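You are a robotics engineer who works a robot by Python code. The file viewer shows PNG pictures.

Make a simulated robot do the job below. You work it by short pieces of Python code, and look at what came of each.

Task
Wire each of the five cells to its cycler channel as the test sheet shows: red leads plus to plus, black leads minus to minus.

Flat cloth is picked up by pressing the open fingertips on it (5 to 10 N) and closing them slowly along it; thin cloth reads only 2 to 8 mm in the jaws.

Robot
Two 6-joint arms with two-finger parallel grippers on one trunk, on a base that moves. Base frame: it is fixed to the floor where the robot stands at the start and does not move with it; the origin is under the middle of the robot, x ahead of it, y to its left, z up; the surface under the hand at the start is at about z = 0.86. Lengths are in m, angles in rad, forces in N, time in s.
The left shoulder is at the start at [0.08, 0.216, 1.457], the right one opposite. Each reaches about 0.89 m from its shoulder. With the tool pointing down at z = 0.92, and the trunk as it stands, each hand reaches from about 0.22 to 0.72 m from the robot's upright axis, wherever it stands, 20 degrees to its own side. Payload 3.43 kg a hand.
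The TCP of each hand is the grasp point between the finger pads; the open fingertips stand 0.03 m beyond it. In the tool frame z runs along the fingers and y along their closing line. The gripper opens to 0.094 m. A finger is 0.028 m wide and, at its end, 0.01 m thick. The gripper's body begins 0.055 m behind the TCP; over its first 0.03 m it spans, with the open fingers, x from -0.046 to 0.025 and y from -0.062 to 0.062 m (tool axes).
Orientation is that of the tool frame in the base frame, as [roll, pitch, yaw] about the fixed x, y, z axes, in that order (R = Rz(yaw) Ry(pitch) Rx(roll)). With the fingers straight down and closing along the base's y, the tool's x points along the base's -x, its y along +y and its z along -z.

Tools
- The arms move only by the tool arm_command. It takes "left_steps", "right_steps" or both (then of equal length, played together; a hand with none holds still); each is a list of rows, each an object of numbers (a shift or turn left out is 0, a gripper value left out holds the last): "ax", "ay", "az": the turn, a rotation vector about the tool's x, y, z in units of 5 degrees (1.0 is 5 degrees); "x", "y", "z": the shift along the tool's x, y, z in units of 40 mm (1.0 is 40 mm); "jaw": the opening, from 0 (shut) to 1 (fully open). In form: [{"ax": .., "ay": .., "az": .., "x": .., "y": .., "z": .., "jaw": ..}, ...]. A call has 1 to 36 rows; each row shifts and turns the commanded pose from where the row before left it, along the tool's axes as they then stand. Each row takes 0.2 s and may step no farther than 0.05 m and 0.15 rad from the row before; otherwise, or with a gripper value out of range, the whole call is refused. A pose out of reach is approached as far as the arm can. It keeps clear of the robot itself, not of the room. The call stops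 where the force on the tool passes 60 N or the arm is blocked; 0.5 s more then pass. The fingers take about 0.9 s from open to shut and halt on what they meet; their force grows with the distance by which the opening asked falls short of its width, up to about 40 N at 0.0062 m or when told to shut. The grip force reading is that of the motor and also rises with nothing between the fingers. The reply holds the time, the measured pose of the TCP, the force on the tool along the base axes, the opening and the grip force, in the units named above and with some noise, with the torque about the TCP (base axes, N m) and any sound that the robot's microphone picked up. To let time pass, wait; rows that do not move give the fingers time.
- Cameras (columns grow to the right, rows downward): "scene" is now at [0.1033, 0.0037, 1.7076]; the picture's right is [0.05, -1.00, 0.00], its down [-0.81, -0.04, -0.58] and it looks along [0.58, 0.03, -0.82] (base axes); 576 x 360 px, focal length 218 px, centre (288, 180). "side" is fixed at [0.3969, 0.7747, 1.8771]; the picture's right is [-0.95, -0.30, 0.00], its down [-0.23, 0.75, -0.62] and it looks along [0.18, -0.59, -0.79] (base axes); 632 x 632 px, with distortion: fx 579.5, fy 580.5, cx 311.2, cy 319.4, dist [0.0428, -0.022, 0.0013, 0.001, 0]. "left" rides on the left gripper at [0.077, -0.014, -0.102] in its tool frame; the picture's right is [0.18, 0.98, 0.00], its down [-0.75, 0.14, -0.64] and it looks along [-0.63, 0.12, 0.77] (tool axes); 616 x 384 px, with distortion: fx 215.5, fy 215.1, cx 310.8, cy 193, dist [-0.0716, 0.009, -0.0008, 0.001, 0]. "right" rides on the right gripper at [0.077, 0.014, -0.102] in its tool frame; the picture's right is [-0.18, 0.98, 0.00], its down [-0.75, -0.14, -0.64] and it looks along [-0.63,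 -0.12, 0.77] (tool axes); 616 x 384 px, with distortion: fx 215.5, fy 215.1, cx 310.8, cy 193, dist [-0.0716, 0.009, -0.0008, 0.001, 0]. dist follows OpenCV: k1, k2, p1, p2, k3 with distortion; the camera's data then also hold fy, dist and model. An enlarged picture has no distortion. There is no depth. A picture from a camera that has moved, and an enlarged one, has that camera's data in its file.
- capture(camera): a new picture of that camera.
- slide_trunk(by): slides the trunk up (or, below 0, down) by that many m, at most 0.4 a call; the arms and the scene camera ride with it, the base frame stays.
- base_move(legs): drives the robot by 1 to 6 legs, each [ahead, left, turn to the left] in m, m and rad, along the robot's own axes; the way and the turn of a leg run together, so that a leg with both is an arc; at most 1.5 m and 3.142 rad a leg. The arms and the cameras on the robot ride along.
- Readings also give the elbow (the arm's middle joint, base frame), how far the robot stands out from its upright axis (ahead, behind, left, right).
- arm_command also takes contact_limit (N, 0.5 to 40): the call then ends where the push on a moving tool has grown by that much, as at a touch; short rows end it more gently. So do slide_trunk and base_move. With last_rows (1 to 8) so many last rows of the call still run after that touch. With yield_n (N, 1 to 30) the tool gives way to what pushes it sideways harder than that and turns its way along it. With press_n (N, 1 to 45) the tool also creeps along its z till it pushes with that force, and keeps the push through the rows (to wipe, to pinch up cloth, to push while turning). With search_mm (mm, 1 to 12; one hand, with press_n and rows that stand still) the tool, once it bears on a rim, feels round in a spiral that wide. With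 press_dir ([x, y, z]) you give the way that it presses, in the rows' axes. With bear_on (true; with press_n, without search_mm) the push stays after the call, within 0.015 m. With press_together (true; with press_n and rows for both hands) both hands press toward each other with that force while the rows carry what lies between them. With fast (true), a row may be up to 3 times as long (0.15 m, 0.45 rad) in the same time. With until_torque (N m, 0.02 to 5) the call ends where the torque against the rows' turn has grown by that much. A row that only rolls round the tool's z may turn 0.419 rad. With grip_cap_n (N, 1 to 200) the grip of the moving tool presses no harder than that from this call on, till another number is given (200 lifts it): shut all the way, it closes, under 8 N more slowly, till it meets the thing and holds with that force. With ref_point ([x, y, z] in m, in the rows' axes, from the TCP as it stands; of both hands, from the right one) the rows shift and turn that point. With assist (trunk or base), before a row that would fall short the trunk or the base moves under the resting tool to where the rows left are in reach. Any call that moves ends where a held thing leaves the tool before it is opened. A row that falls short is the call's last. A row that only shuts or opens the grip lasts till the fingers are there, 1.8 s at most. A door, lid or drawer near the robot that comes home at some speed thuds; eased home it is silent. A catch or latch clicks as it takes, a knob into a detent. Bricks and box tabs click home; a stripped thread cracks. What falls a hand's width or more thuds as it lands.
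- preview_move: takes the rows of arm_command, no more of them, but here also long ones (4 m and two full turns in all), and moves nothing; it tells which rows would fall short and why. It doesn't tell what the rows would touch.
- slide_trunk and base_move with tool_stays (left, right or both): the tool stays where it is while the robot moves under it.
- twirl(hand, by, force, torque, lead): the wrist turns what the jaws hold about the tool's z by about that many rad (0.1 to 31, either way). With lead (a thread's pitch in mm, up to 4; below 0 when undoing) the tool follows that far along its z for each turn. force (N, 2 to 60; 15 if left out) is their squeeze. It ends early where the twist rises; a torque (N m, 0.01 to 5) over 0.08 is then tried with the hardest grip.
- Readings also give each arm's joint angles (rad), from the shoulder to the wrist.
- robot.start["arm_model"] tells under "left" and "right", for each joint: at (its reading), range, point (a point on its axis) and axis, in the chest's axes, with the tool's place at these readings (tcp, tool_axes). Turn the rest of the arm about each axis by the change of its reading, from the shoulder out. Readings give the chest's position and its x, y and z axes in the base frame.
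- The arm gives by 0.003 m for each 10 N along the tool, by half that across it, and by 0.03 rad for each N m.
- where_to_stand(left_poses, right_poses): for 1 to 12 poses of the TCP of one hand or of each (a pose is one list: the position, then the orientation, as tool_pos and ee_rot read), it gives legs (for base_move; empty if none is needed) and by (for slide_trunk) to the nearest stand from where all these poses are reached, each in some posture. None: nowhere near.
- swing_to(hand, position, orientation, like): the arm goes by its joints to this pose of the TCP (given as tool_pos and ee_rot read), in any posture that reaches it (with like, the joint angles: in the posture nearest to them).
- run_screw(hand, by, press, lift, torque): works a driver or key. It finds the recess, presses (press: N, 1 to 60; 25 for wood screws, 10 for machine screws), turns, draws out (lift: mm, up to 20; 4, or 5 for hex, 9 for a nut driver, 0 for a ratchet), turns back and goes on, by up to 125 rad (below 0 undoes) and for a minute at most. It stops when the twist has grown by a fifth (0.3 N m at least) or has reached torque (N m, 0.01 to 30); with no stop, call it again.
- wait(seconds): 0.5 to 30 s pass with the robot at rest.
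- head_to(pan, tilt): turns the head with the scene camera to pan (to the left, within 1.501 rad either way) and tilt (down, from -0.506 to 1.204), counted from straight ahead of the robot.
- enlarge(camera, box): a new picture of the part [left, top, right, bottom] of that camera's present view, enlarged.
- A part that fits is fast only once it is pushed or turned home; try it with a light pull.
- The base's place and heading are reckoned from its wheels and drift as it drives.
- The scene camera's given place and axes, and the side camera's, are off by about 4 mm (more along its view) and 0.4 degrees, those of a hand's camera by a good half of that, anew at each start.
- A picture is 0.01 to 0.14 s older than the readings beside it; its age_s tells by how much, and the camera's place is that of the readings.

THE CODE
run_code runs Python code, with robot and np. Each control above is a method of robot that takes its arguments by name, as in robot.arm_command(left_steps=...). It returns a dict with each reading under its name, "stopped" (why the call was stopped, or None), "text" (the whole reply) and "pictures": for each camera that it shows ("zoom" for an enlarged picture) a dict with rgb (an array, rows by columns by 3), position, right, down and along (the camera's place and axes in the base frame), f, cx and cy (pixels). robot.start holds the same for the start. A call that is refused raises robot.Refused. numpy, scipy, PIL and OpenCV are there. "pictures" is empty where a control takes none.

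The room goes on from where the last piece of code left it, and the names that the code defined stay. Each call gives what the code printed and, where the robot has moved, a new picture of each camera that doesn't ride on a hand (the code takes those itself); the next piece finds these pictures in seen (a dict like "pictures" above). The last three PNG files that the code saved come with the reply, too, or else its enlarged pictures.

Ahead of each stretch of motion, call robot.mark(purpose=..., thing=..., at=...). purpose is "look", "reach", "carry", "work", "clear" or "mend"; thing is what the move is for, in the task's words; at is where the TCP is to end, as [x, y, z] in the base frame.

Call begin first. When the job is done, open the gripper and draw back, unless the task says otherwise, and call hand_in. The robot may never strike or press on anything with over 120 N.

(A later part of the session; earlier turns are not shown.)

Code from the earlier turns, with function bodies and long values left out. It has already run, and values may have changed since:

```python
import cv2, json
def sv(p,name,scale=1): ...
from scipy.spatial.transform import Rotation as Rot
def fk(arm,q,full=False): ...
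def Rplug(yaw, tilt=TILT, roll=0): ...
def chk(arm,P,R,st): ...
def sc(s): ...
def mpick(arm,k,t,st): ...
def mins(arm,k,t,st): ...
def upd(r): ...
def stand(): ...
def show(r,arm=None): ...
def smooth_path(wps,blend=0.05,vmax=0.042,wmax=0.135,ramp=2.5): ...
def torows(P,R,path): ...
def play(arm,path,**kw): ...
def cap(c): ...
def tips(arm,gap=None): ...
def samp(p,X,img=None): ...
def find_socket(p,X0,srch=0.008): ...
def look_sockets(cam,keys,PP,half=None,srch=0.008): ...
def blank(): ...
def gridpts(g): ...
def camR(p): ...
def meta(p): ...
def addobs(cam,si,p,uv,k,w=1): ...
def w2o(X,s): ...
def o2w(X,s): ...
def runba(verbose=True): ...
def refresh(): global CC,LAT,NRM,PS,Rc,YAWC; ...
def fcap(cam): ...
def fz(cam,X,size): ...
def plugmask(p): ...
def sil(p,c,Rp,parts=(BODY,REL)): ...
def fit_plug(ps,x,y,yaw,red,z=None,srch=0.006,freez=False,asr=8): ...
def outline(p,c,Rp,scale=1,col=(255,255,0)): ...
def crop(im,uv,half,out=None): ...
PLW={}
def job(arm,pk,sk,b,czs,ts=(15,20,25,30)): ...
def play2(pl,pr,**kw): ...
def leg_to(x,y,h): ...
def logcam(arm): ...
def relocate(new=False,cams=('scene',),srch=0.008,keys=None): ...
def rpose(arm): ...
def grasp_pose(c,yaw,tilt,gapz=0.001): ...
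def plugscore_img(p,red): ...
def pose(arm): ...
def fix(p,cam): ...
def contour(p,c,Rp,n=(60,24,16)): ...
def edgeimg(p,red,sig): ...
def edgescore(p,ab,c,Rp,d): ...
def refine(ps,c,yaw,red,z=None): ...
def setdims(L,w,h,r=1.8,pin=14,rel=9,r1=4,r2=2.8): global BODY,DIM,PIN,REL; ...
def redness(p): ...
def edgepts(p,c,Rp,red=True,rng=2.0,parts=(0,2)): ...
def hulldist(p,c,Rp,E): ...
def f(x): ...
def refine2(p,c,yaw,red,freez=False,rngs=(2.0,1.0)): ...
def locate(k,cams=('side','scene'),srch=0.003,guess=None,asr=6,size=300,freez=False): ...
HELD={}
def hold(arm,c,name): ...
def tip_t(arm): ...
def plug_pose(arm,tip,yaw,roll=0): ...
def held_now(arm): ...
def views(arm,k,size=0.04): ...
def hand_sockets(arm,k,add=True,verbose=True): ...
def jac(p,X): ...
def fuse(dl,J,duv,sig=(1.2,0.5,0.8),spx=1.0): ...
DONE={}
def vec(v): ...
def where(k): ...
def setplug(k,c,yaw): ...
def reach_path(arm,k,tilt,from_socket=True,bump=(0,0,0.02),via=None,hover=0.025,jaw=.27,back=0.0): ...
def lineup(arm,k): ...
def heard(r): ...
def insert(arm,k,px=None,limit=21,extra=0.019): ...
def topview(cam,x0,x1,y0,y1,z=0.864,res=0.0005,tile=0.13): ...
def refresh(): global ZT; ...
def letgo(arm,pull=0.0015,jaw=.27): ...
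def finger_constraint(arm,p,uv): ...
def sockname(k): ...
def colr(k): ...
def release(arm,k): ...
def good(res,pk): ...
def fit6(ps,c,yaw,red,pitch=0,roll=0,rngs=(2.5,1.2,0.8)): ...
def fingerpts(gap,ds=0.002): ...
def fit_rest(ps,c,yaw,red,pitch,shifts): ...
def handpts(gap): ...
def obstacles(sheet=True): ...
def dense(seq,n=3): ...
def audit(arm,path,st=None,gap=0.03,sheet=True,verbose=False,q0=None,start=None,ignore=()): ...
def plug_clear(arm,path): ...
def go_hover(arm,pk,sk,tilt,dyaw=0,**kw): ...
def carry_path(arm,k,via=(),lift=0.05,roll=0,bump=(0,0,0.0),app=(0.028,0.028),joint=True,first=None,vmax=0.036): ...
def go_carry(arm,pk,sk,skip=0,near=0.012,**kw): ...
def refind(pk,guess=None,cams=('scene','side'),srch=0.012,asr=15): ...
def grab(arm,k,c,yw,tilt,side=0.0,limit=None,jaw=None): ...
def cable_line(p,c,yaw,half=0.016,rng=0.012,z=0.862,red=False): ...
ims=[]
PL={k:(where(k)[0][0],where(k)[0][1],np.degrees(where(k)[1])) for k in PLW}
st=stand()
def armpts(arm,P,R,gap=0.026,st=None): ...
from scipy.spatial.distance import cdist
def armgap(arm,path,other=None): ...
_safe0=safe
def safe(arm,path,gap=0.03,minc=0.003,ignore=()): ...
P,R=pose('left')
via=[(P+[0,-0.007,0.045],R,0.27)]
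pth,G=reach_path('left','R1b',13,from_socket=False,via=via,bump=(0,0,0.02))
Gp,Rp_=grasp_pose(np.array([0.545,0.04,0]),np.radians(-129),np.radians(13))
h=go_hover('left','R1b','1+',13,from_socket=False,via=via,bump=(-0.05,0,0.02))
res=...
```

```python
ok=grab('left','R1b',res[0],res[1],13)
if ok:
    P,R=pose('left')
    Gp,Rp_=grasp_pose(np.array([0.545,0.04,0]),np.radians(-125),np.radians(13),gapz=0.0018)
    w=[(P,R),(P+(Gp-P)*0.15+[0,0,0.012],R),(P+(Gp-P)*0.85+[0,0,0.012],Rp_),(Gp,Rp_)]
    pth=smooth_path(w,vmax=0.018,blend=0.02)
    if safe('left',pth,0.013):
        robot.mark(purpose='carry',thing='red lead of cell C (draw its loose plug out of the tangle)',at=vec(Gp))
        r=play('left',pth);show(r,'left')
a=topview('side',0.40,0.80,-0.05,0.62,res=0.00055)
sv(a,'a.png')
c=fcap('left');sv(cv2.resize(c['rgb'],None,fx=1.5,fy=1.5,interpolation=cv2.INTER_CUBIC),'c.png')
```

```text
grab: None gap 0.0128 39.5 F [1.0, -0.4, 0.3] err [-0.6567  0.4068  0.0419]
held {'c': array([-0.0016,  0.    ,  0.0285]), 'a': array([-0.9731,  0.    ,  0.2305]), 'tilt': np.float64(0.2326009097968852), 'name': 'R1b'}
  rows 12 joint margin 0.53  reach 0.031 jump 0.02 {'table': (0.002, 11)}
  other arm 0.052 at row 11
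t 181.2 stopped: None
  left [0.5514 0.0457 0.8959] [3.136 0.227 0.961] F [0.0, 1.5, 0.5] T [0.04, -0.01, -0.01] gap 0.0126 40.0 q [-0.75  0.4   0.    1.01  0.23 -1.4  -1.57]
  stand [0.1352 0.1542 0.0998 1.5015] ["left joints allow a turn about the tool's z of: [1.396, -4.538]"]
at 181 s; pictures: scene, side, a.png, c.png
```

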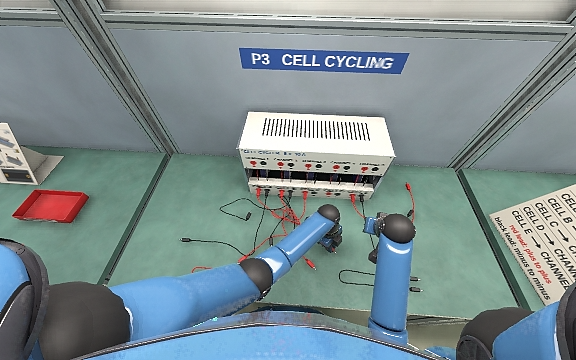

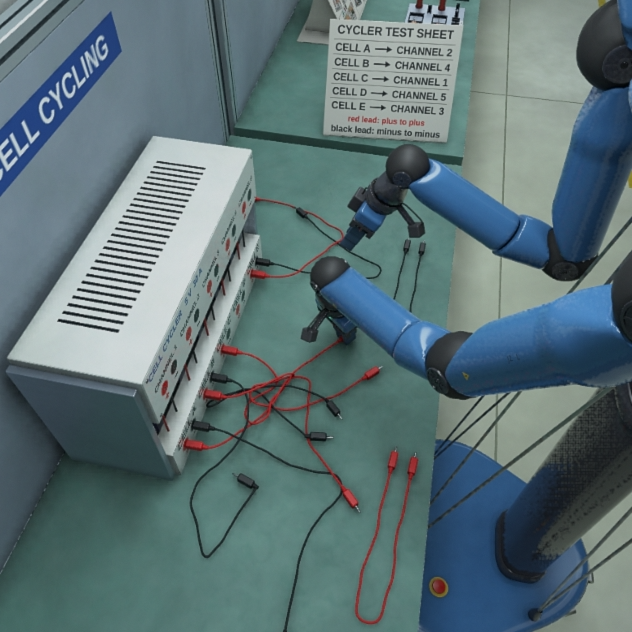

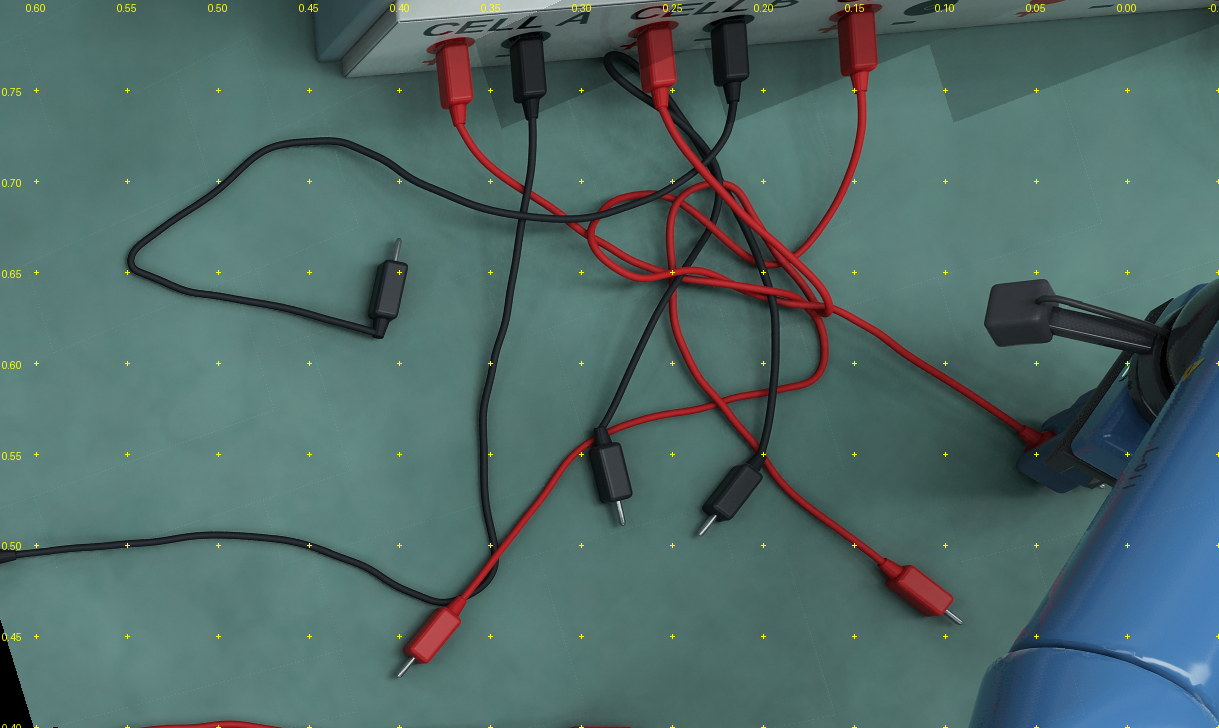

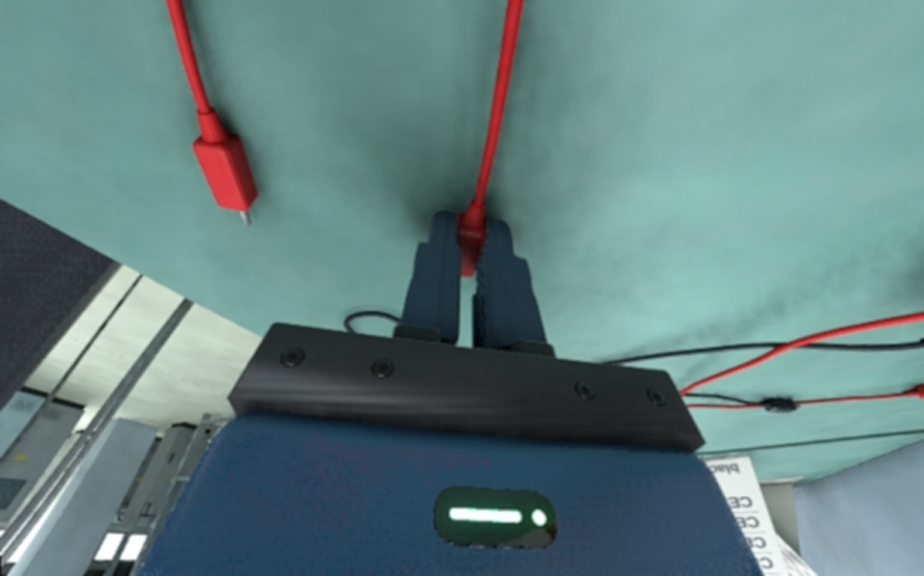

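```python
P,R=pose('left')
robot.mark(purpose='clear',thing='red lead of cell C',at=vec(P+[0,0,0.05]))
r=upd(robot.arm_command(left_steps=[{'jaw':0.27}]));show(r,'left')
ims=[]
for pk,g,cams in (('K3b',(0.53,0.217,139),('side',)),('K3a',(0.54,0.283,-168),('side',)),('K2b',(0.64,0.405,-10),('side','scene')),('R1b',(0.547,0.042,-125),('left',))):
    ok,im=refind(pk,g,cams);ims.append(im)
sv(np.hstack(ims),'b.png')
a=topview('side',0.40,0.80,-0.05,0.62,res=0.00055)
sv(a,'a.png')
```

```text
t 182.0 stopped: None
  left [0.5512 0.0462 0.8946] [3.138 0.227 0.959] F [0.2, -0.1, 0.1] T [-0.02, 0.01, 0.01] gap 0.0257 0.0 q [-0.75  0.4   0.    1.01  0.23 -1.4  -1.57]
  stand [0.1354 0.1543 0.0997 1.5023] ["left joints allow a turn about the tool's z of: [1.396, -4.538]"]
  K3b side [0.5252 0.2189 0.8665] 136.1 fill 0.90 edges 40 res 0.28
  K3a side [0.5273 0.2901 0.8665] -127.3 fill 0.93 edges 32 res 0.06
  K2b side [0.6395 0.4077 0.8665] -12.2 fill 0.95 edges 37 res 0.14
  K2b scene [0.6395 0.407  0.8665] -12.7 fill 0.91 edges 43 res 0.25
  R1b left [0.5663 0.0611 0.8665] -128.9 fill 1.08 edges 29 res 0.34
at 182 s; pictures: scene, side, b.png, a.png
```

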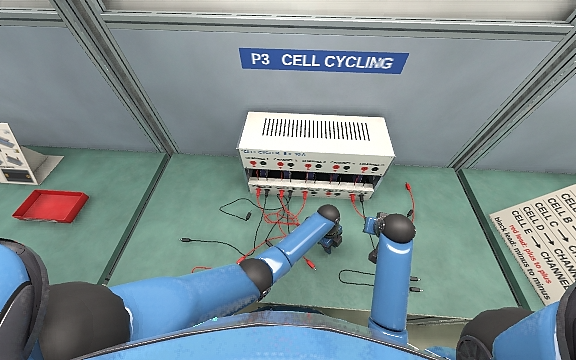

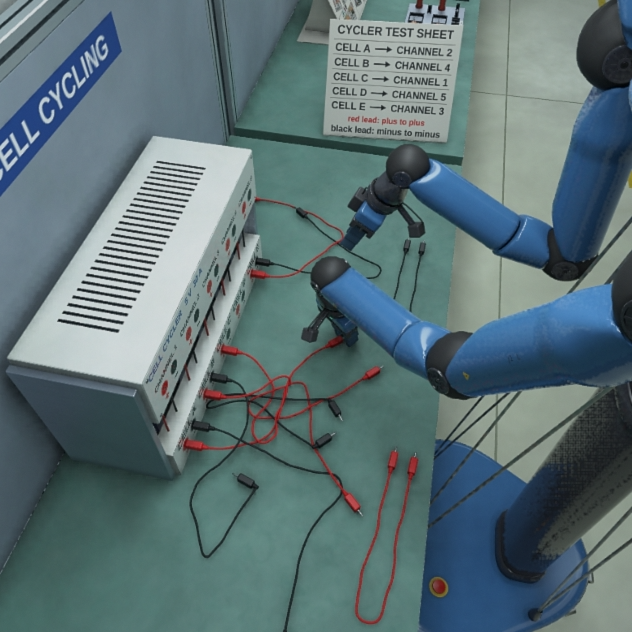

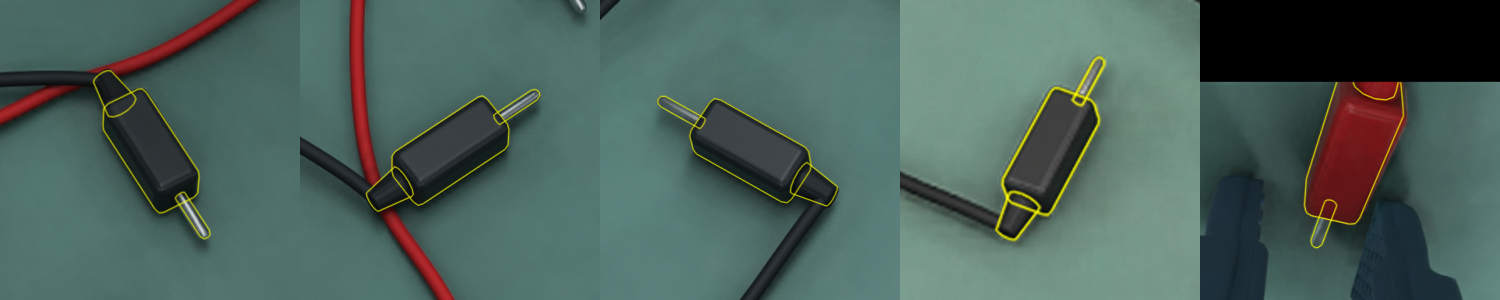

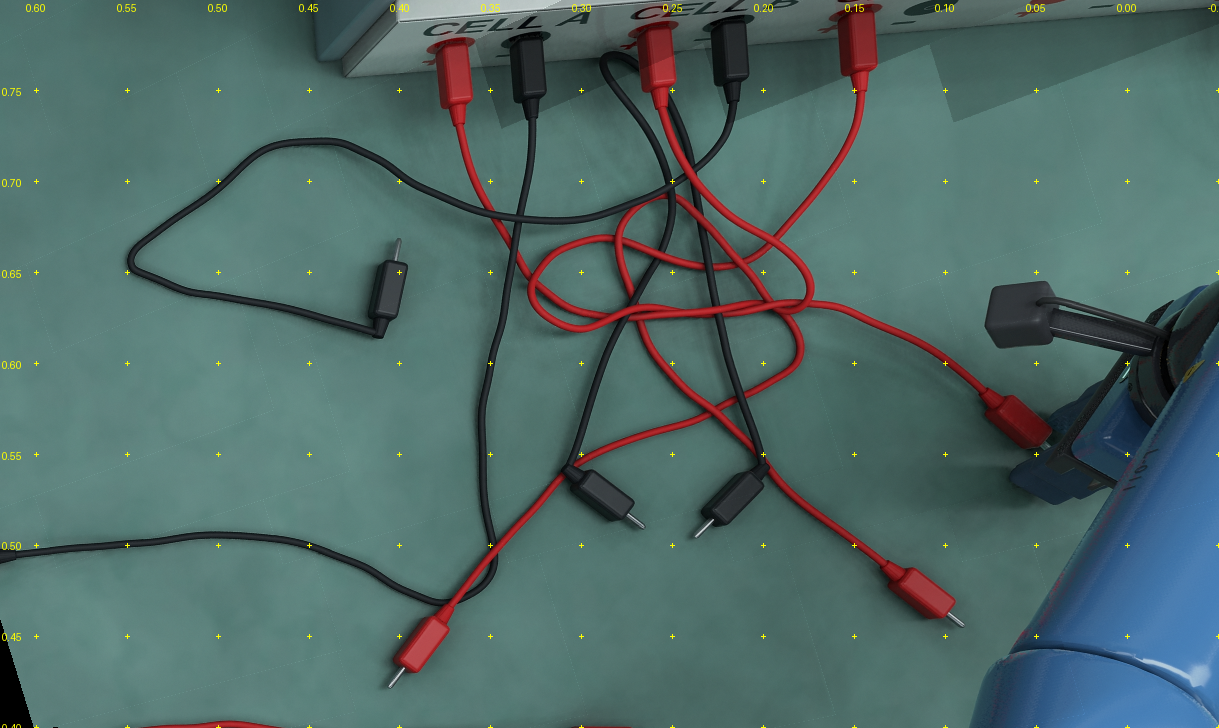

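```python
PL={k:(where(k)[0][0],where(k)[0][1],np.degrees(where(k)[1])) for k in PLW};P0=dict(PS)
st=stand();T=(15,20,25,30,35,40)
print('right K3b',[round(float(mpick('right','K3b',t,st)),2) for t in T])
for cz in (1.50,1.48,1.46,1.44):
    s=(*st[:3],cz);print(cz)
    for k in('R4b','R4a','K2b','K3a','R1b','R2b'): print('  L',k,[round(float(mpick('left',k,t,s)),2) for t in T])
    for k in('D+','5+','4-','1-'): print('  L',k,[round(float(mins('left',k,t,s)),2) for t in T])
    for k in('5-',): print('  R',k,[round(float(mins('right',k,t,s)),2) for t in T])
```

```text
right K3b [0.32, 0.31, 0.3, 0.29, 0.28, 0.27]
1.5
  L R4b [0.45, 0.46, 0.43, 0.39, 0.34, 0.28]
  L R4a [0.42, 0.42, 0.4, 0.37, 0.33, 0.29]
  L K2b [0.6, 0.69, 0.78, 0.88, 0.9, 0.9]
  L K3a [0.21, 0.18, 0.15, 0.12, 0.1, 0.08]
  L R1b [0.37, 0.33, 0.27, 0.2, 0.11, 0.02]
  L R2b [0.35, 0.35, 0.36, 0.35, 0.35, 0.34]
  L D+ [-9.0, -9.0, -9.0, -9.0, -9.0, 0.02]
  L 5+ [-9.0, -9.0, 0.05, 0.13, 0.19, 0.23]
  L 4- [0.22, 0.32, 0.41, 0.49, 0.56, 0.61]
  L 1- [0.13, 0.2, 0.29, 0.38, 0.48, 0.59]
  R 5- [0.12, 0.19, 0.28, 0.37, 0.48, 0.57]
1.48
  L R4b [0.39, 0.4, 0.38, 0.34, 0.29, 0.23]
  L R4a [0.36, 0.36, 0.34, 0.32, 0.28, 0.25]
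  L K2b [0.53, 0.62, 0.72, 0.82, 0.83, 0.83]
  L K3a [0.15, 0.12, 0.09, 0.06, 0.04, 0.02]
  L R1b [0.38, 0.38, 0.37, 0.3, 0.22, 0.13]
  L R2b [0.29, 0.3, 0.3, 0.3, 0.3, 0.29]
  L D+ [-9.0, -9.0, 0.0, 0.06, 0.09, 0.11]
  L 5+ [-9.0, 0.01, 0.1, 0.17, 0.24, 0.29]
  L 4- [0.26, 0.37, 0.42, 0.47, 0.52, 0.58]
  L 1- [0.07, 0.15, 0.23, 0.32, 0.42, 0.53]
  R 5- [0.06, 0.14, 0.22, 0.31, 0.41, 0.53]
1.46
  L R4b [0.32, 0.34, 0.32, 0.28, 0.24, 0.18]
  L R4a [0.3, 0.3, 0.29, 0.26, 0.23, 0.2]
  L K2b [0.47, 0.56, 0.66, 0.76, 0.77, 0.77]
  L K3a [0.09, 0.06, 0.03, 0.0, -0.02, -0.04]
  L R1b [0.31, 0.32, 0.32, 0.32, 0.32, 0.23]
  L R2b [0.23, 0.24, 0.24, 0.25, 0.25, 0.25]
  L D+ [-9.0, 0.02, 0.09, 0.14, 0.18, 0.21]
  L 5+ [-9.0, 0.05, 0.14, 0.22, 0.28, 0.34]
  L 4- [0.3, 0.33, 0.37, 0.42, 0.48, 0.54]
  L 1- [0.02, 0.09, 0.17, 0.26, 0.36, 0.47]
  R 5- [0.01, 0.08, 0.16, 0.25, 0.35, 0.46]
1.44
  L R4b [0.26, 0.28, 0.27, 0.23, 0.19, 0.14]
  L R4a [0.24, 0.24, 0.23, 0.21, 0.18, 0.15]
  L K2b [0.41, 0.5, 0.6, 0.7, 0.71, 0.71]
  L K3a [0.03, -0.0, -0.03, -0.05, -0.07, -0.09]
  L R1b [0.25, 0.26, 0.26, 0.27, 0.27, 0.27]
  L R2b [0.17, 0.18, 0.19, 0.19, 0.2, 0.2]
  L D+ [0.01, 0.09, 0.17, 0.23, 0.27, 0.3]
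  L 5+ [-9.0, 0.08, 0.17, 0.25, 0.32, 0.38]
  L 4- [0.25, 0.28, 0.32, 0.37, 0.43, 0.49]
  L 1- [-0.03, 0.04, 0.12, 0.21, 0.3, 0.41]
  R 5- [-0.05, 0.03, 0.11, 0.2, 0.29, 0.4]
at 182 s; pictures: none, as the robot has not moved
```

```python
ok,im=refind('R4b',None,('side',));ok,im2=refind('R4a',None,('side',))
Pl,Rl=pose('left');Pr,Rr=pose('right')
pl,GL=reach_path('left','R4b',32,from_socket=False,via=[(Pl+[0,0,0.045],Rl,0.27)],bump=(0,0,0.02),hover=0.058)
pr,GR=reach_path('right','K3b',22,from_socket=False,bump=(0,0,0.03))
print(len(pl),len(pr))
print(_safe0('left',pl),_safe0('right',pr))
def pad(p,n,P0R0,pre=0): 
    p=[(*P0R0,None)]*pre+list(p);return p+[(p[-1][0],p[-1][1],None)]*(n-len(p))
for pre in (0,2,4):
    n=max(len(pl),len(pr)+pre);a=pad(pl,n,(Pl,Rl));b=pad(pr,n,(Pr,Rr),pre)
    print(pre,n,np.round(armgap('left',a,b),2))
print(np.array([np.r_[p[0]+0.03*p[1][:,2]] for p in pr]));print(np.array([np.r_[p[0]+0.03*p[1][:,2]] for p in pl]))
```

```text
R4b side [0.3567 0.2907 0.8665] -90.3 fill 0.91 edges 44 res 0.25
  R4a side [0.3939 0.2904 0.8665] -89.9 fill 0.92 edges 40 res 0.26
13 22
  rows 13 joint margin 0.28  reach 0.054 jump 0.05 {'table': (0.005, 0)}
  rows 22 joint margin 0.25  reach 0.115 jump 0.04 {}
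  PREVIEW: right hand would fall short: row 7, 8, 9, 10, 11, 12, 13, 14, 15, 16, 17, 18, 19, 20, 21, 22 (row 7: the arm would meet the other arm; short by 0.017 m and 0.14 rad; no clear posture reaches the last pose from here; it does with the base -0.1 m ahead and 0.0 to the left and the trunk moved by -0.15; with assist the robot looks for a place from which the rows are in reach)
True False
0 22 [0.05 0.04 0.05 0.08 0.1  0.13 0.15 0.17 0.19 0.21 0.23 0.23 0.22 0.21 0.2  0.19 0.18 0.16 0.15 0.14 0.14 0.14]
2 24 [0.05 0.05 0.07 0.1  0.13 0.16 0.18 0.2  0.22 0.24 0.25 0.25 0.24 0.23 0.22 0.21 0.2  0.19 0.18 0.16 0.15 0.14 0.14 0.14]
4 26 [0.05 0.05 0.08 0.11 0.15 0.18 0.2  0.22 0.25 0.26 0.28 0.28 0.27 0.25 0.24 0.23 0.22 0.21 0.2  0.19 0.18 0.16 0.15 0.14 0.14 0.14]
[[ 0.5843 -0.0729  1.0345]
 [ 0.5865 -0.0635  1.0319]
 [ 0.5901 -0.0479  1.0274]
 [ 0.5929 -0.0323  1.0228]
 [ 0.595  -0.0165  1.0179]
 [ 0.5962 -0.0005  1.0128]
 [ 0.5965  0.0155  1.0074]
 [ 0.596   0.0316  1.0017]
 [ 0.5948  0.0478  0.9958]
 [ 0.5926  0.0638  0.9895]
 [ 0.5896  0.0797  0.9831]
 [ 0.5859  0.0956  0.9763]
 [ 0.5813  0.1114  0.9693]
 [ 0.5759  0.1267  0.9621]
 [ 0.5698  0.1422  0.9546]
 [ 0.5629  0.1573  0.9468]
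 [ 0.5553  0.1719  0.9388]
 [ 0.5469  0.1865  0.9305]
 [ 0.5379  0.2004  0.922 ]
 [ 0.5307  0.2106  0.914 ]
 [ 0.5263  0.2179  0.8995]
 [ 0.5263  0.2179  0.8912]]
[[0.5472 0.0401 0.8733]
 [0.5471 0.0413 0.8963]
 [0.5434 0.0739 0.9085]
 [0.5375 0.1112 0.9066]
 [0.5263 0.1471 0.9059]
 [0.5108 0.1813 0.9065]
 [0.4904 0.2126 0.9087]
 [0.4656 0.2403 0.9128]
 [0.4368 0.2631 0.9191]
 [0.4049 0.2799 0.9283]
 [0.3712 0.2894 0.9404]
 [0.3567 0.2922 0.9341]
 [0.3567 0.2922 0.9264]]
at 182 s; pictures: scene, side, 1487_zoom.png, 1489_zoom.png
```

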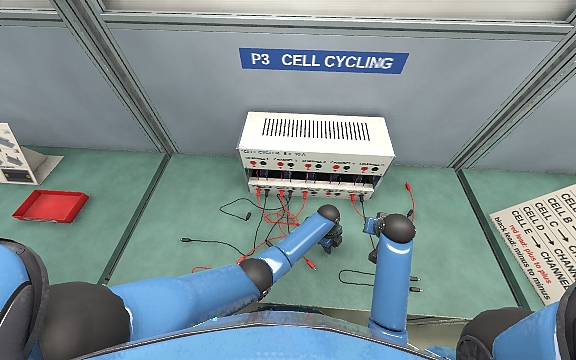

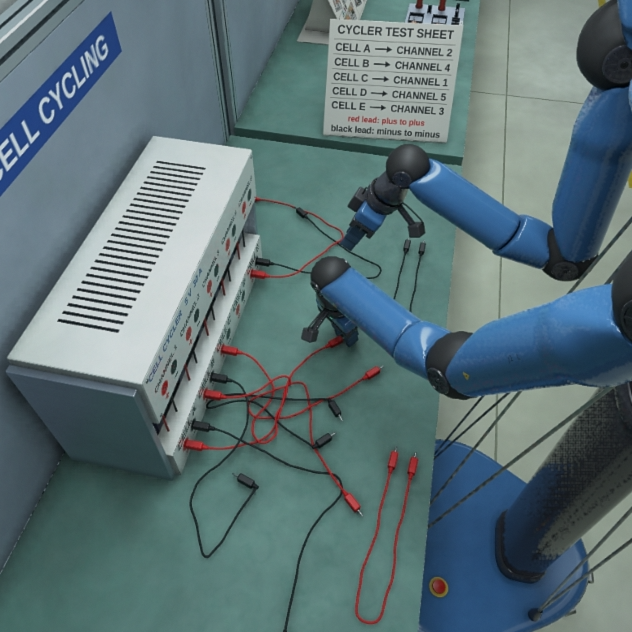

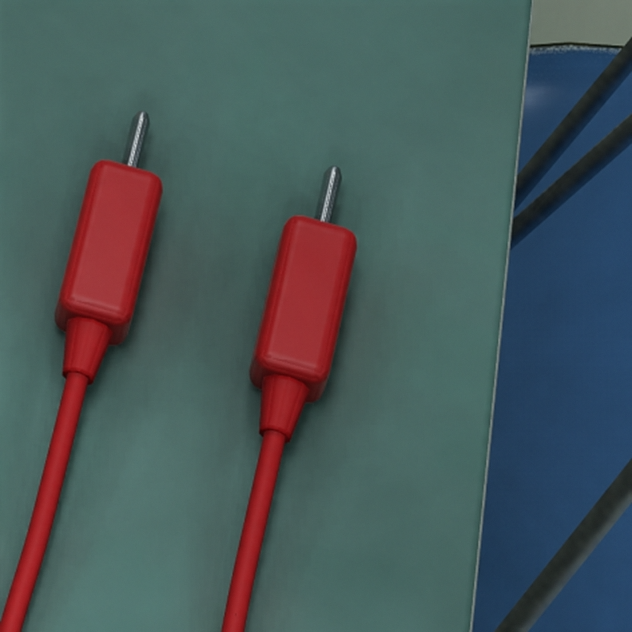

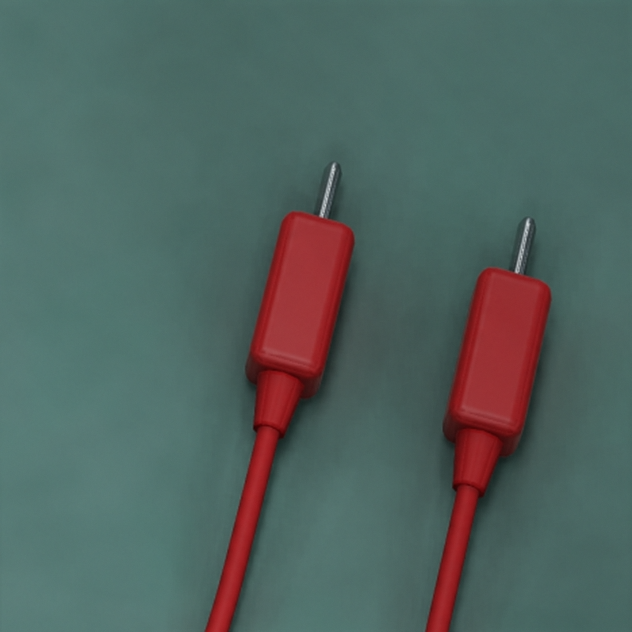

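```python
def both(a,b,pre_l=0,pre_r=0,go=True,ming=0.03,**kw):
    Pl=pose('left');Pr=pose('right');n=max(len(a)+pre_l,len(b)+pre_r)
    a=pad(a,n,Pl,pre_l);b=pad(b,n,Pr,pre_r);g=armgap('left',a,b)
    s=slice(None) if n<=36 else slice(1,None,2)
    pv=robot.preview_move(left_steps=torows(*Pl,a[s]),right_steps=torows(*Pr,b[s]))['text']
    print('  both: rows',n,'gap %.3f'%g.min(),pv[:300])
    if 'short' in pv or g.min()<ming or not go: return None
    return play2(a,b,**kw)
robot.mark(purpose='reach',thing='black lead for cell C minus',at=vec(GR))
r=both(pl,pr,pre_r=2)
if r:
    show(r)
    rs,im=locate('K3b',('right',),size=400,srch=0.006);res=rs[0];print(good(res,'K3b'));sv(im,'a.png')
    c=fcap('right');sv(cv2.resize(c['rgb'],None,fx=1.5,fy=1.5,interpolation=cv2.INTER_CUBIC),'c.png')
```

```text
both: rows 24 gap 0.051 every row is in reach
t 187.3 stopped: None
  left [0.3538 0.3077 0.9518] [3.139 0.555 1.566] F [-0.3, -0.1, 0.2] T [-0.01, -0.04, -0.01] gap 0.0257 0.2 q [ 0.14 -0.53  0.    2.08  0.54 -1.67 -1.79]
  right [0.5339 0.2101 0.9175] [-3.138  0.386 -0.769] F [-0.3, 0.5, -0.8] T [0.01, 0.0, -0.01] gap 0.0257 0.1 q [-0.44  0.16  0.    1.4   0.37 -1.65 -1.83]
  stand [0.1354 0.1545 0.0998 1.5023] ["left joints allow a turn about the tool's z of: [1.222, -4.712]", "right joints allow a turn about the tool's z of: [4.712, -1.047]"]
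  K3b right [0.525  0.2182 0.8665] 134.9 fill 0.89 edges 50 res 0.09
True
at 187 s; pictures: scene, side, a.png, c.png
```

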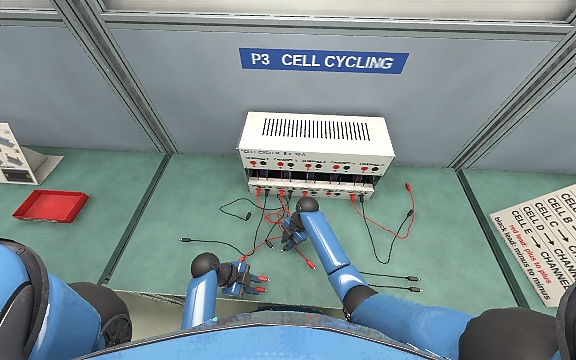

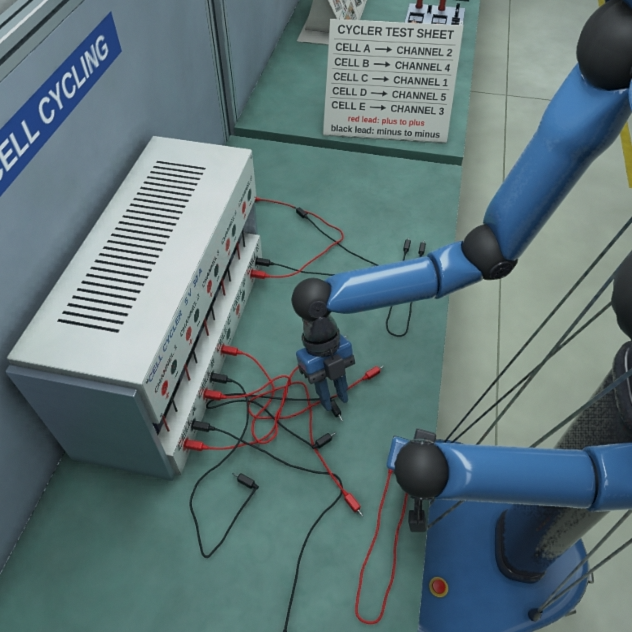

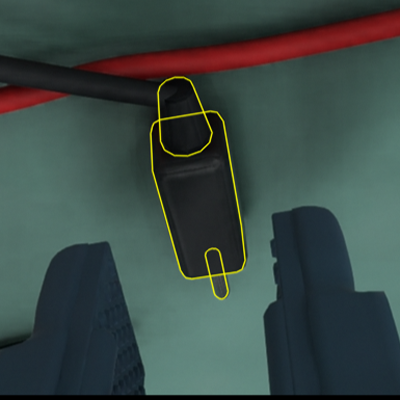

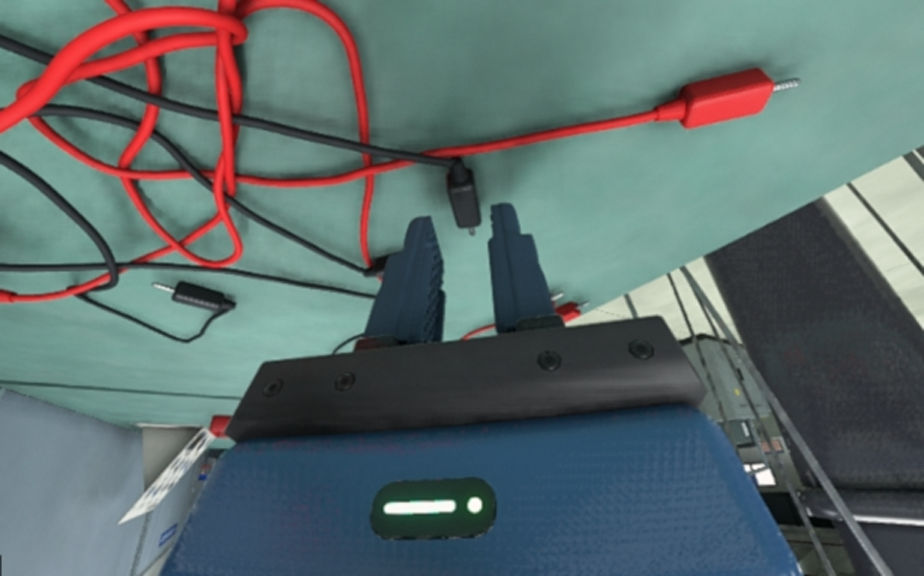

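```python
ok=grab('right','K3b',res[0],res[1],22)
def ppose(arm,c,yawdeg,roll=0):
    R=Rplug(np.radians(yawdeg),HELD[arm]['tilt'],np.radians(roll));return np.array(c)-R@HELD[arm]['c'],R
if ok:
    via=[ppose('right',(0.478,0.185,0.925),100),ppose('right',(0.53,0.15,0.94),55),ppose('right',(0.63,0.135,0.94),20)]
    pth,Ppre=carry_path('right','C-',via=via,first=[-0.008,0,0.025],joint=False,vmax=0.032)
    print(np.round(plug_clear('right',pth)*1e3).astype(int));print(safe('right',pth,0.013))
    print(np.array([np.r_[p[0]+p[1]@HELD['right']['c']] for p in pth]))
blank()
```

```text
grab: None gap 0.0129 40.0 F [-0.4, 0.1, -0.1] err [-0.02   -0.3293  0.6634]
held {'c': array([-0.0014,  0.    ,  0.0314]), 'a': array([-0.9279,  0.    ,  0.3728]), 'tilt': np.float64(0.38199025181580476), 'name': 'K3b'}
[195 198 205 214 224 234 239 239 233 224 214 203 190 169 146 124 103  80  54  38  26  14   8]
  rows 23 joint margin 0.35  reach 0.089 jump 0.05 {'plugC+/fing': (0.016, 21), 'table': (0.004, 0)}
  other arm 0.121 at row 5
True
[[0.5229 0.218  0.8723]
 [0.5155 0.2157 0.8887]
 [0.5082 0.2109 0.8977]
 [0.5013 0.2056 0.9046]
 [0.4933 0.1987 0.9116]
 [0.4886 0.1915 0.9181]
 [0.4886 0.1844 0.9236]
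 [0.4918 0.1792 0.927 ]
 [0.4972 0.1737 0.93  ]
 [0.5049 0.168  0.9327]
 [0.5137 0.1625 0.9349]
 [0.523  0.1576 0.9368]
 [0.533  0.1531 0.9382]
 [0.5526 0.1473 0.9398]
 [0.5737 0.1439 0.94  ]
 [0.5949 0.1407 0.94  ]
 [0.6159 0.1374 0.9397]
 [0.6399 0.1342 0.9381]
 [0.6706 0.1311 0.9343]
 [0.701  0.1282 0.9292]
 [0.727  0.1274 0.914 ]
 [0.7392 0.1284 0.9004]
 [0.7452 0.1289 0.8997]]
at 189 s; pictures: scene, side, a.png
```

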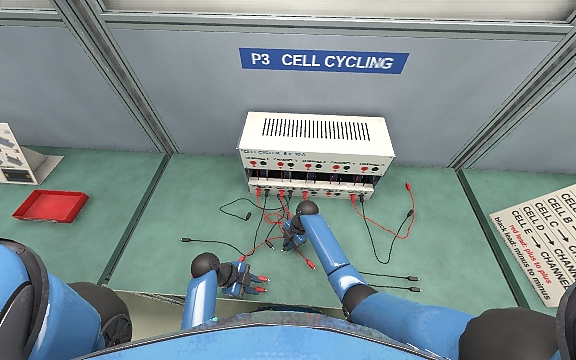

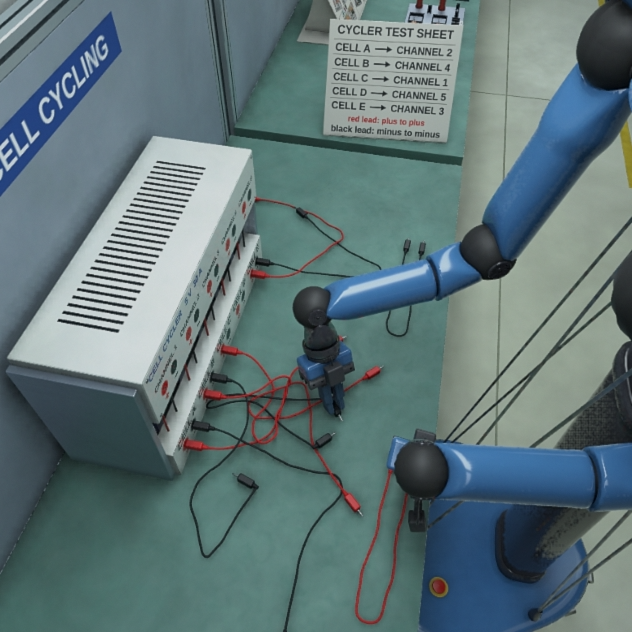

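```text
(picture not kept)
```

```python
im=go_carry('right','K3b','C-',via=via,first=[-0.008,0,0.025],joint=False,vmax=0.032)
if im is not None: sv(im,'a.png')
a=topview('side',0.40,0.80,-0.05,0.62,res=0.00055);sv(a,'b.png')
```

```text
plug clearance (mm) [195 198 205 214 224 234 239 239 233 224 214 203 190 169 146 124 103  80  54  38  26  14   8]
  rows 23 joint margin 0.35  reach 0.089 jump 0.05 {'plugC+/fing': (0.016, 21), 'table': (0.004, 0)}
  other arm 0.121 at row 5
t 194.1 stopped: None
  right [0.7309 0.127  0.9286] [-3.141  0.38  -3.061] F [-0.4, 0.2, 0.2] T [0.03, -0.03, -0.03] gap 0.0129 40.1 q [-0.29  0.28  0.    1.26 -0.13 -1.18  0.34]
  stand [0.1354 0.1547 0.0998 1.5023] ["right joints allow a turn about the tool's z of: [2.618, -3.316]"]
  hand sees [('B+', 46, np.float64(12.02)), ('B-', 47, np.float64(12.1)), ('C+', 52, np.float64(12.12)), ('D+', 72, np.float64(12.09)), ('D-', 72, np.float64(12.08))] shift n,l,z [-0.4013 -0.2864  0.2276]
  socket - tip (n,l,z) [ 8.6334  0.4383 -0.3369] axis [-0.054  -0.0961]
  side: disc edges 72 px/mm [[-11.3, -3.6, -1.3], [-2.0, 9.2, -7.1]]
at 194 s; pictures: scene, side, a.png, b.png
```

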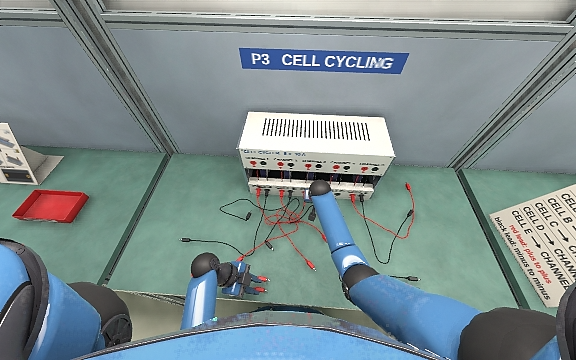

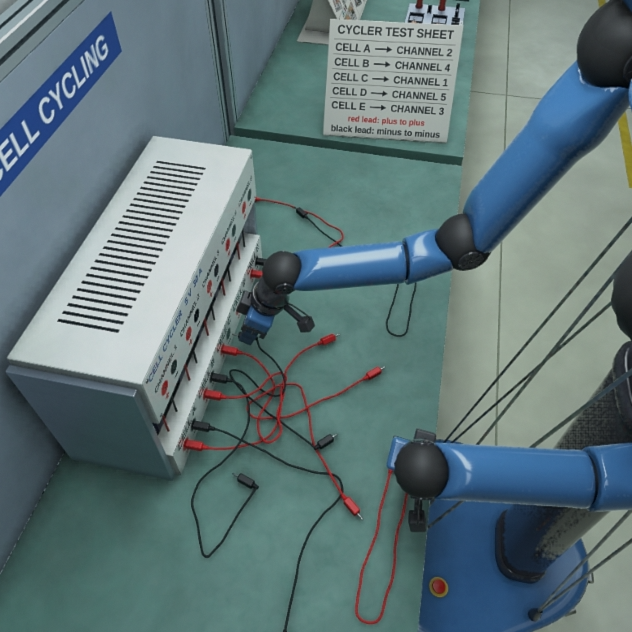

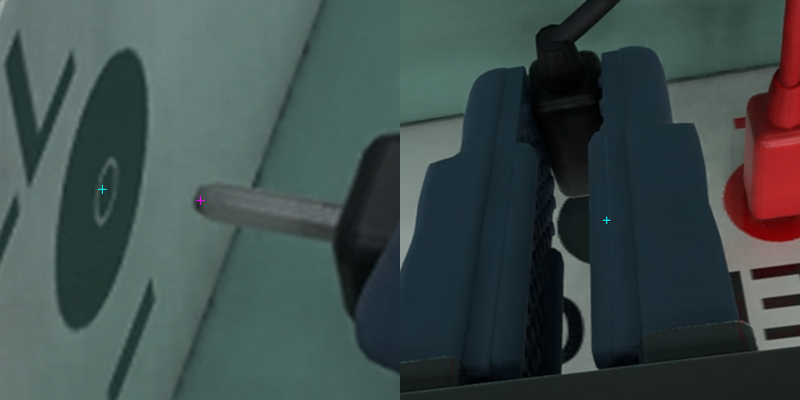

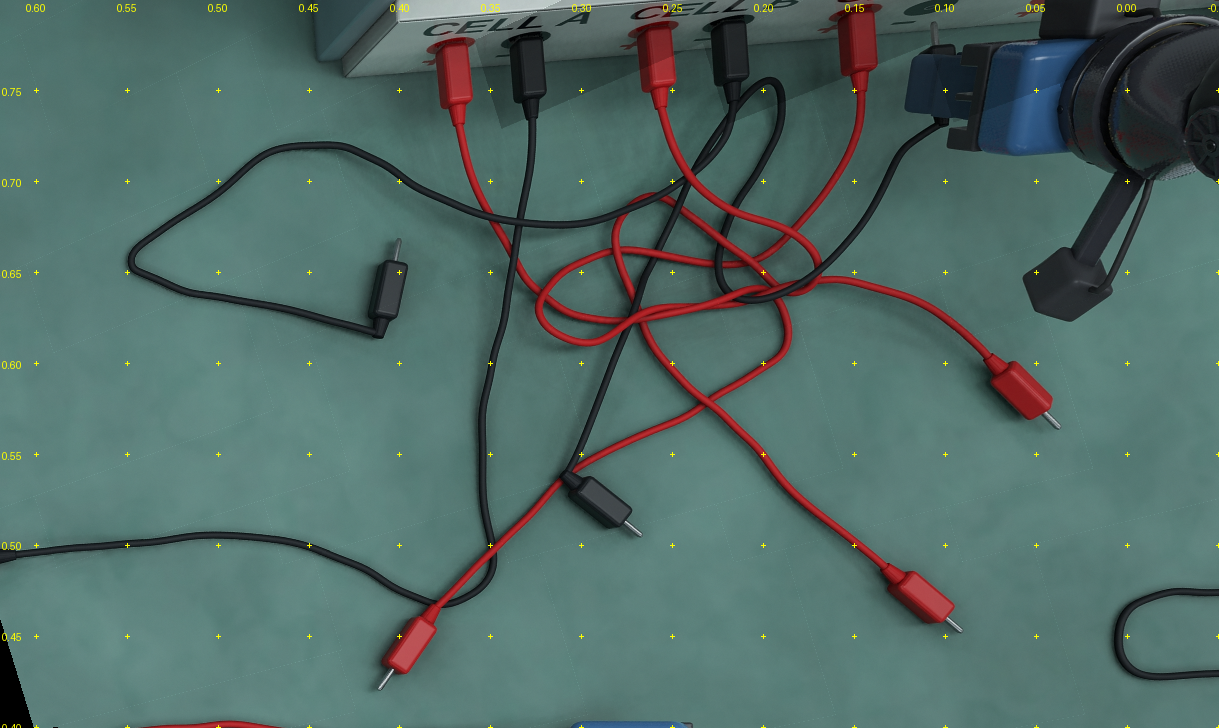

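```python
ok=insert('right','C-',px=(-4,-2))
if ok: DONE['C-']='K3b'
ims=[]
for pk in('K4a','K4b'):
    o,im=refind(pk,None,('side','scene'));ims.append(im)
sv(np.hstack(ims),'a.png')
a=topview('side',0.36,0.92,-0.45,0.2,res=0.0006);sv(a,'b.png')
```

```text
insert C- aim [ 8.2904  0.475  -0.4529] moved [22.8323  0.6329 -0.8072] depth 14.5 F [-5.3393 -0.2677  1.3   ] ['heard: snap'] stopped in row 13 (r of 14
  K4a side [ 0.5904 -0.4217  0.8665] -78.2 fill 0.00 edges 0 res 9.00
  K4a scene [ 0.4858 -0.284   0.8665] -61.9 fill -0.62 edges 0 res 9.00
  not found K4a
  K4b side [ 0.3952 -0.2948  0.8665] -10.1 fill 1.42 edges 0 res 9.00
  K4b scene [ 0.5234 -0.236   0.8665] -58.6 fill 0.00 edges 0 res 9.00
  not found K4b
at 197 s; pictures: scene, side, a.png, b.png
```

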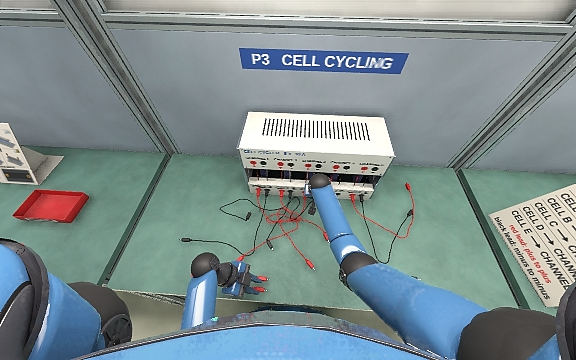

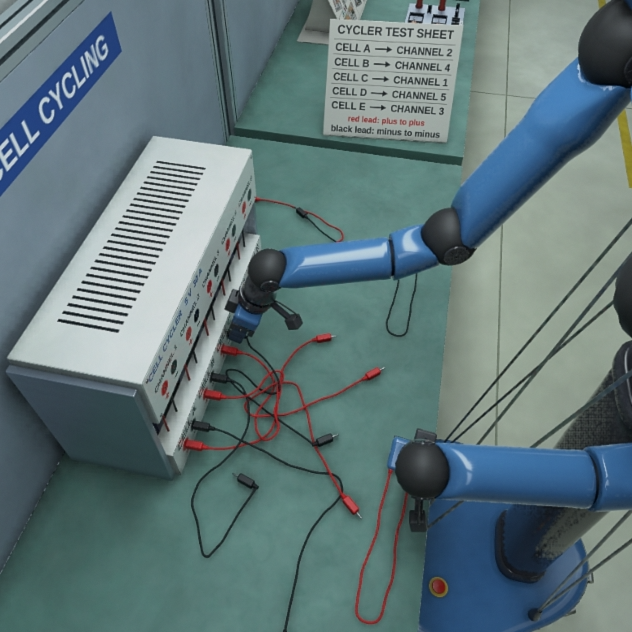

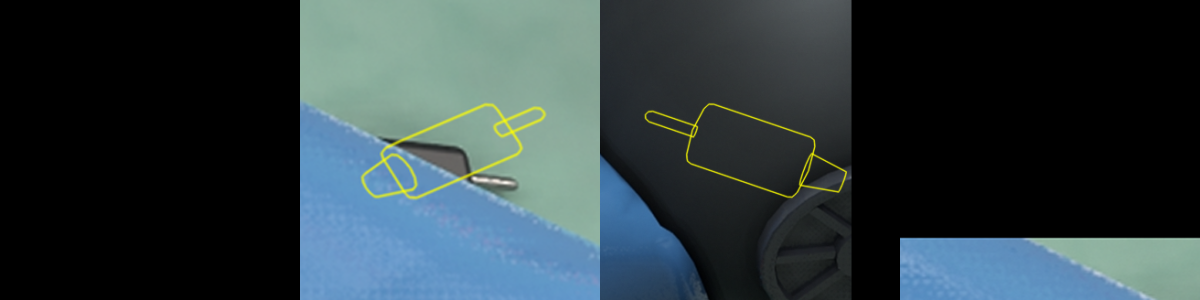

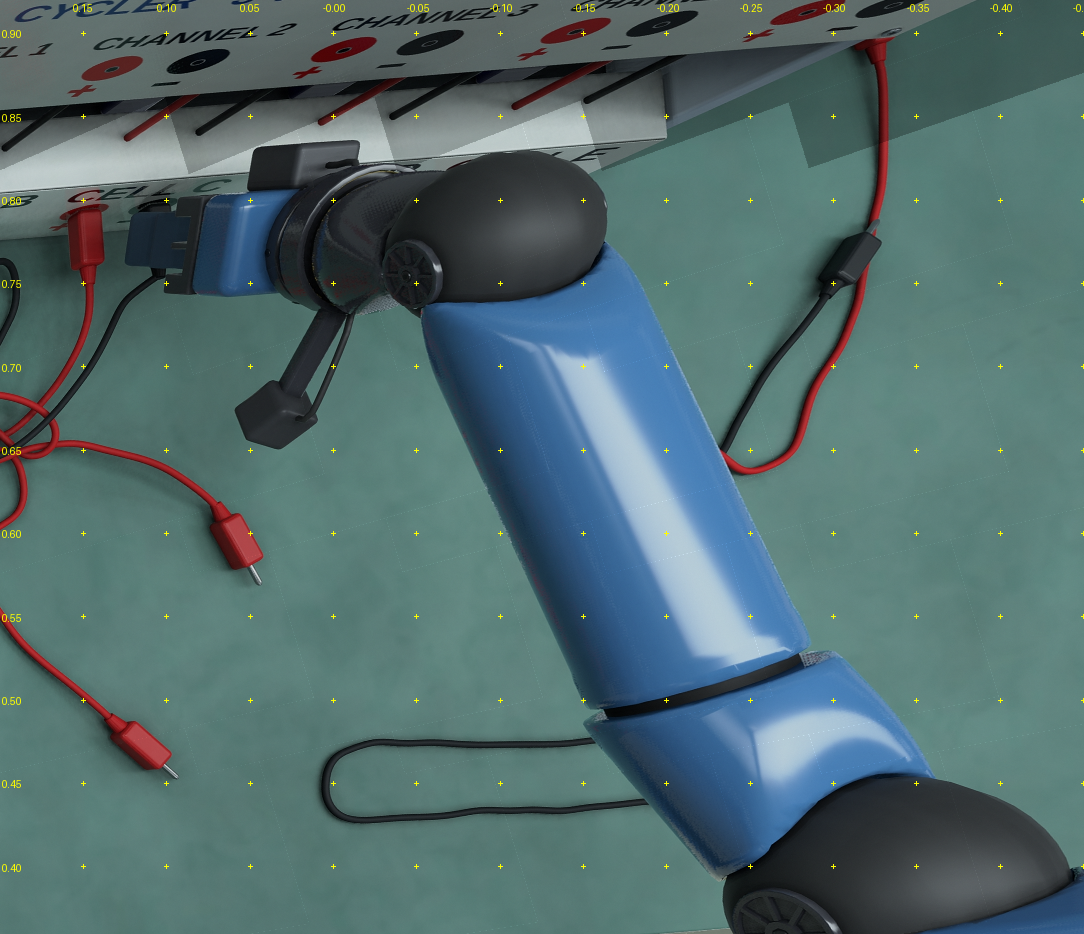

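```python
release('right','C-')
h=go_hover('right','K4a','D-',28,bump=(-0.02,0,0.02))
if h:
    res,im=h;sv(im,'a.png');print(good(res,'K4a'))
a=topview('side',0.40,0.85,-0.35,0.45,res=0.00065);sv(a,'b.png')
```

```text
light pull: F(n,l,z) [-0.1344  0.8136 -1.1   ] moved [-0.5403 -0.2013 -0.7447] []
  rows 16 joint margin 0.61  reach 0.075 jump 0.04 {'cycler/fing': (0.007, 0), 'cycler/body': (0.011, 0), 'walls/fing': (0.018, 0), 'walls/body': (0.022, 0), 'plugC+/fing': (0.012, 0), 'plugC-/fing': (0.003, 1)}
  other arm 0.250 at row 0
  K4a right [ 0.4784 -0.2652  0.8665] -88.0 fill 0.93 edges 29 res 0.32
True
at 202 s; pictures: scene, side, a.png, b.png
```

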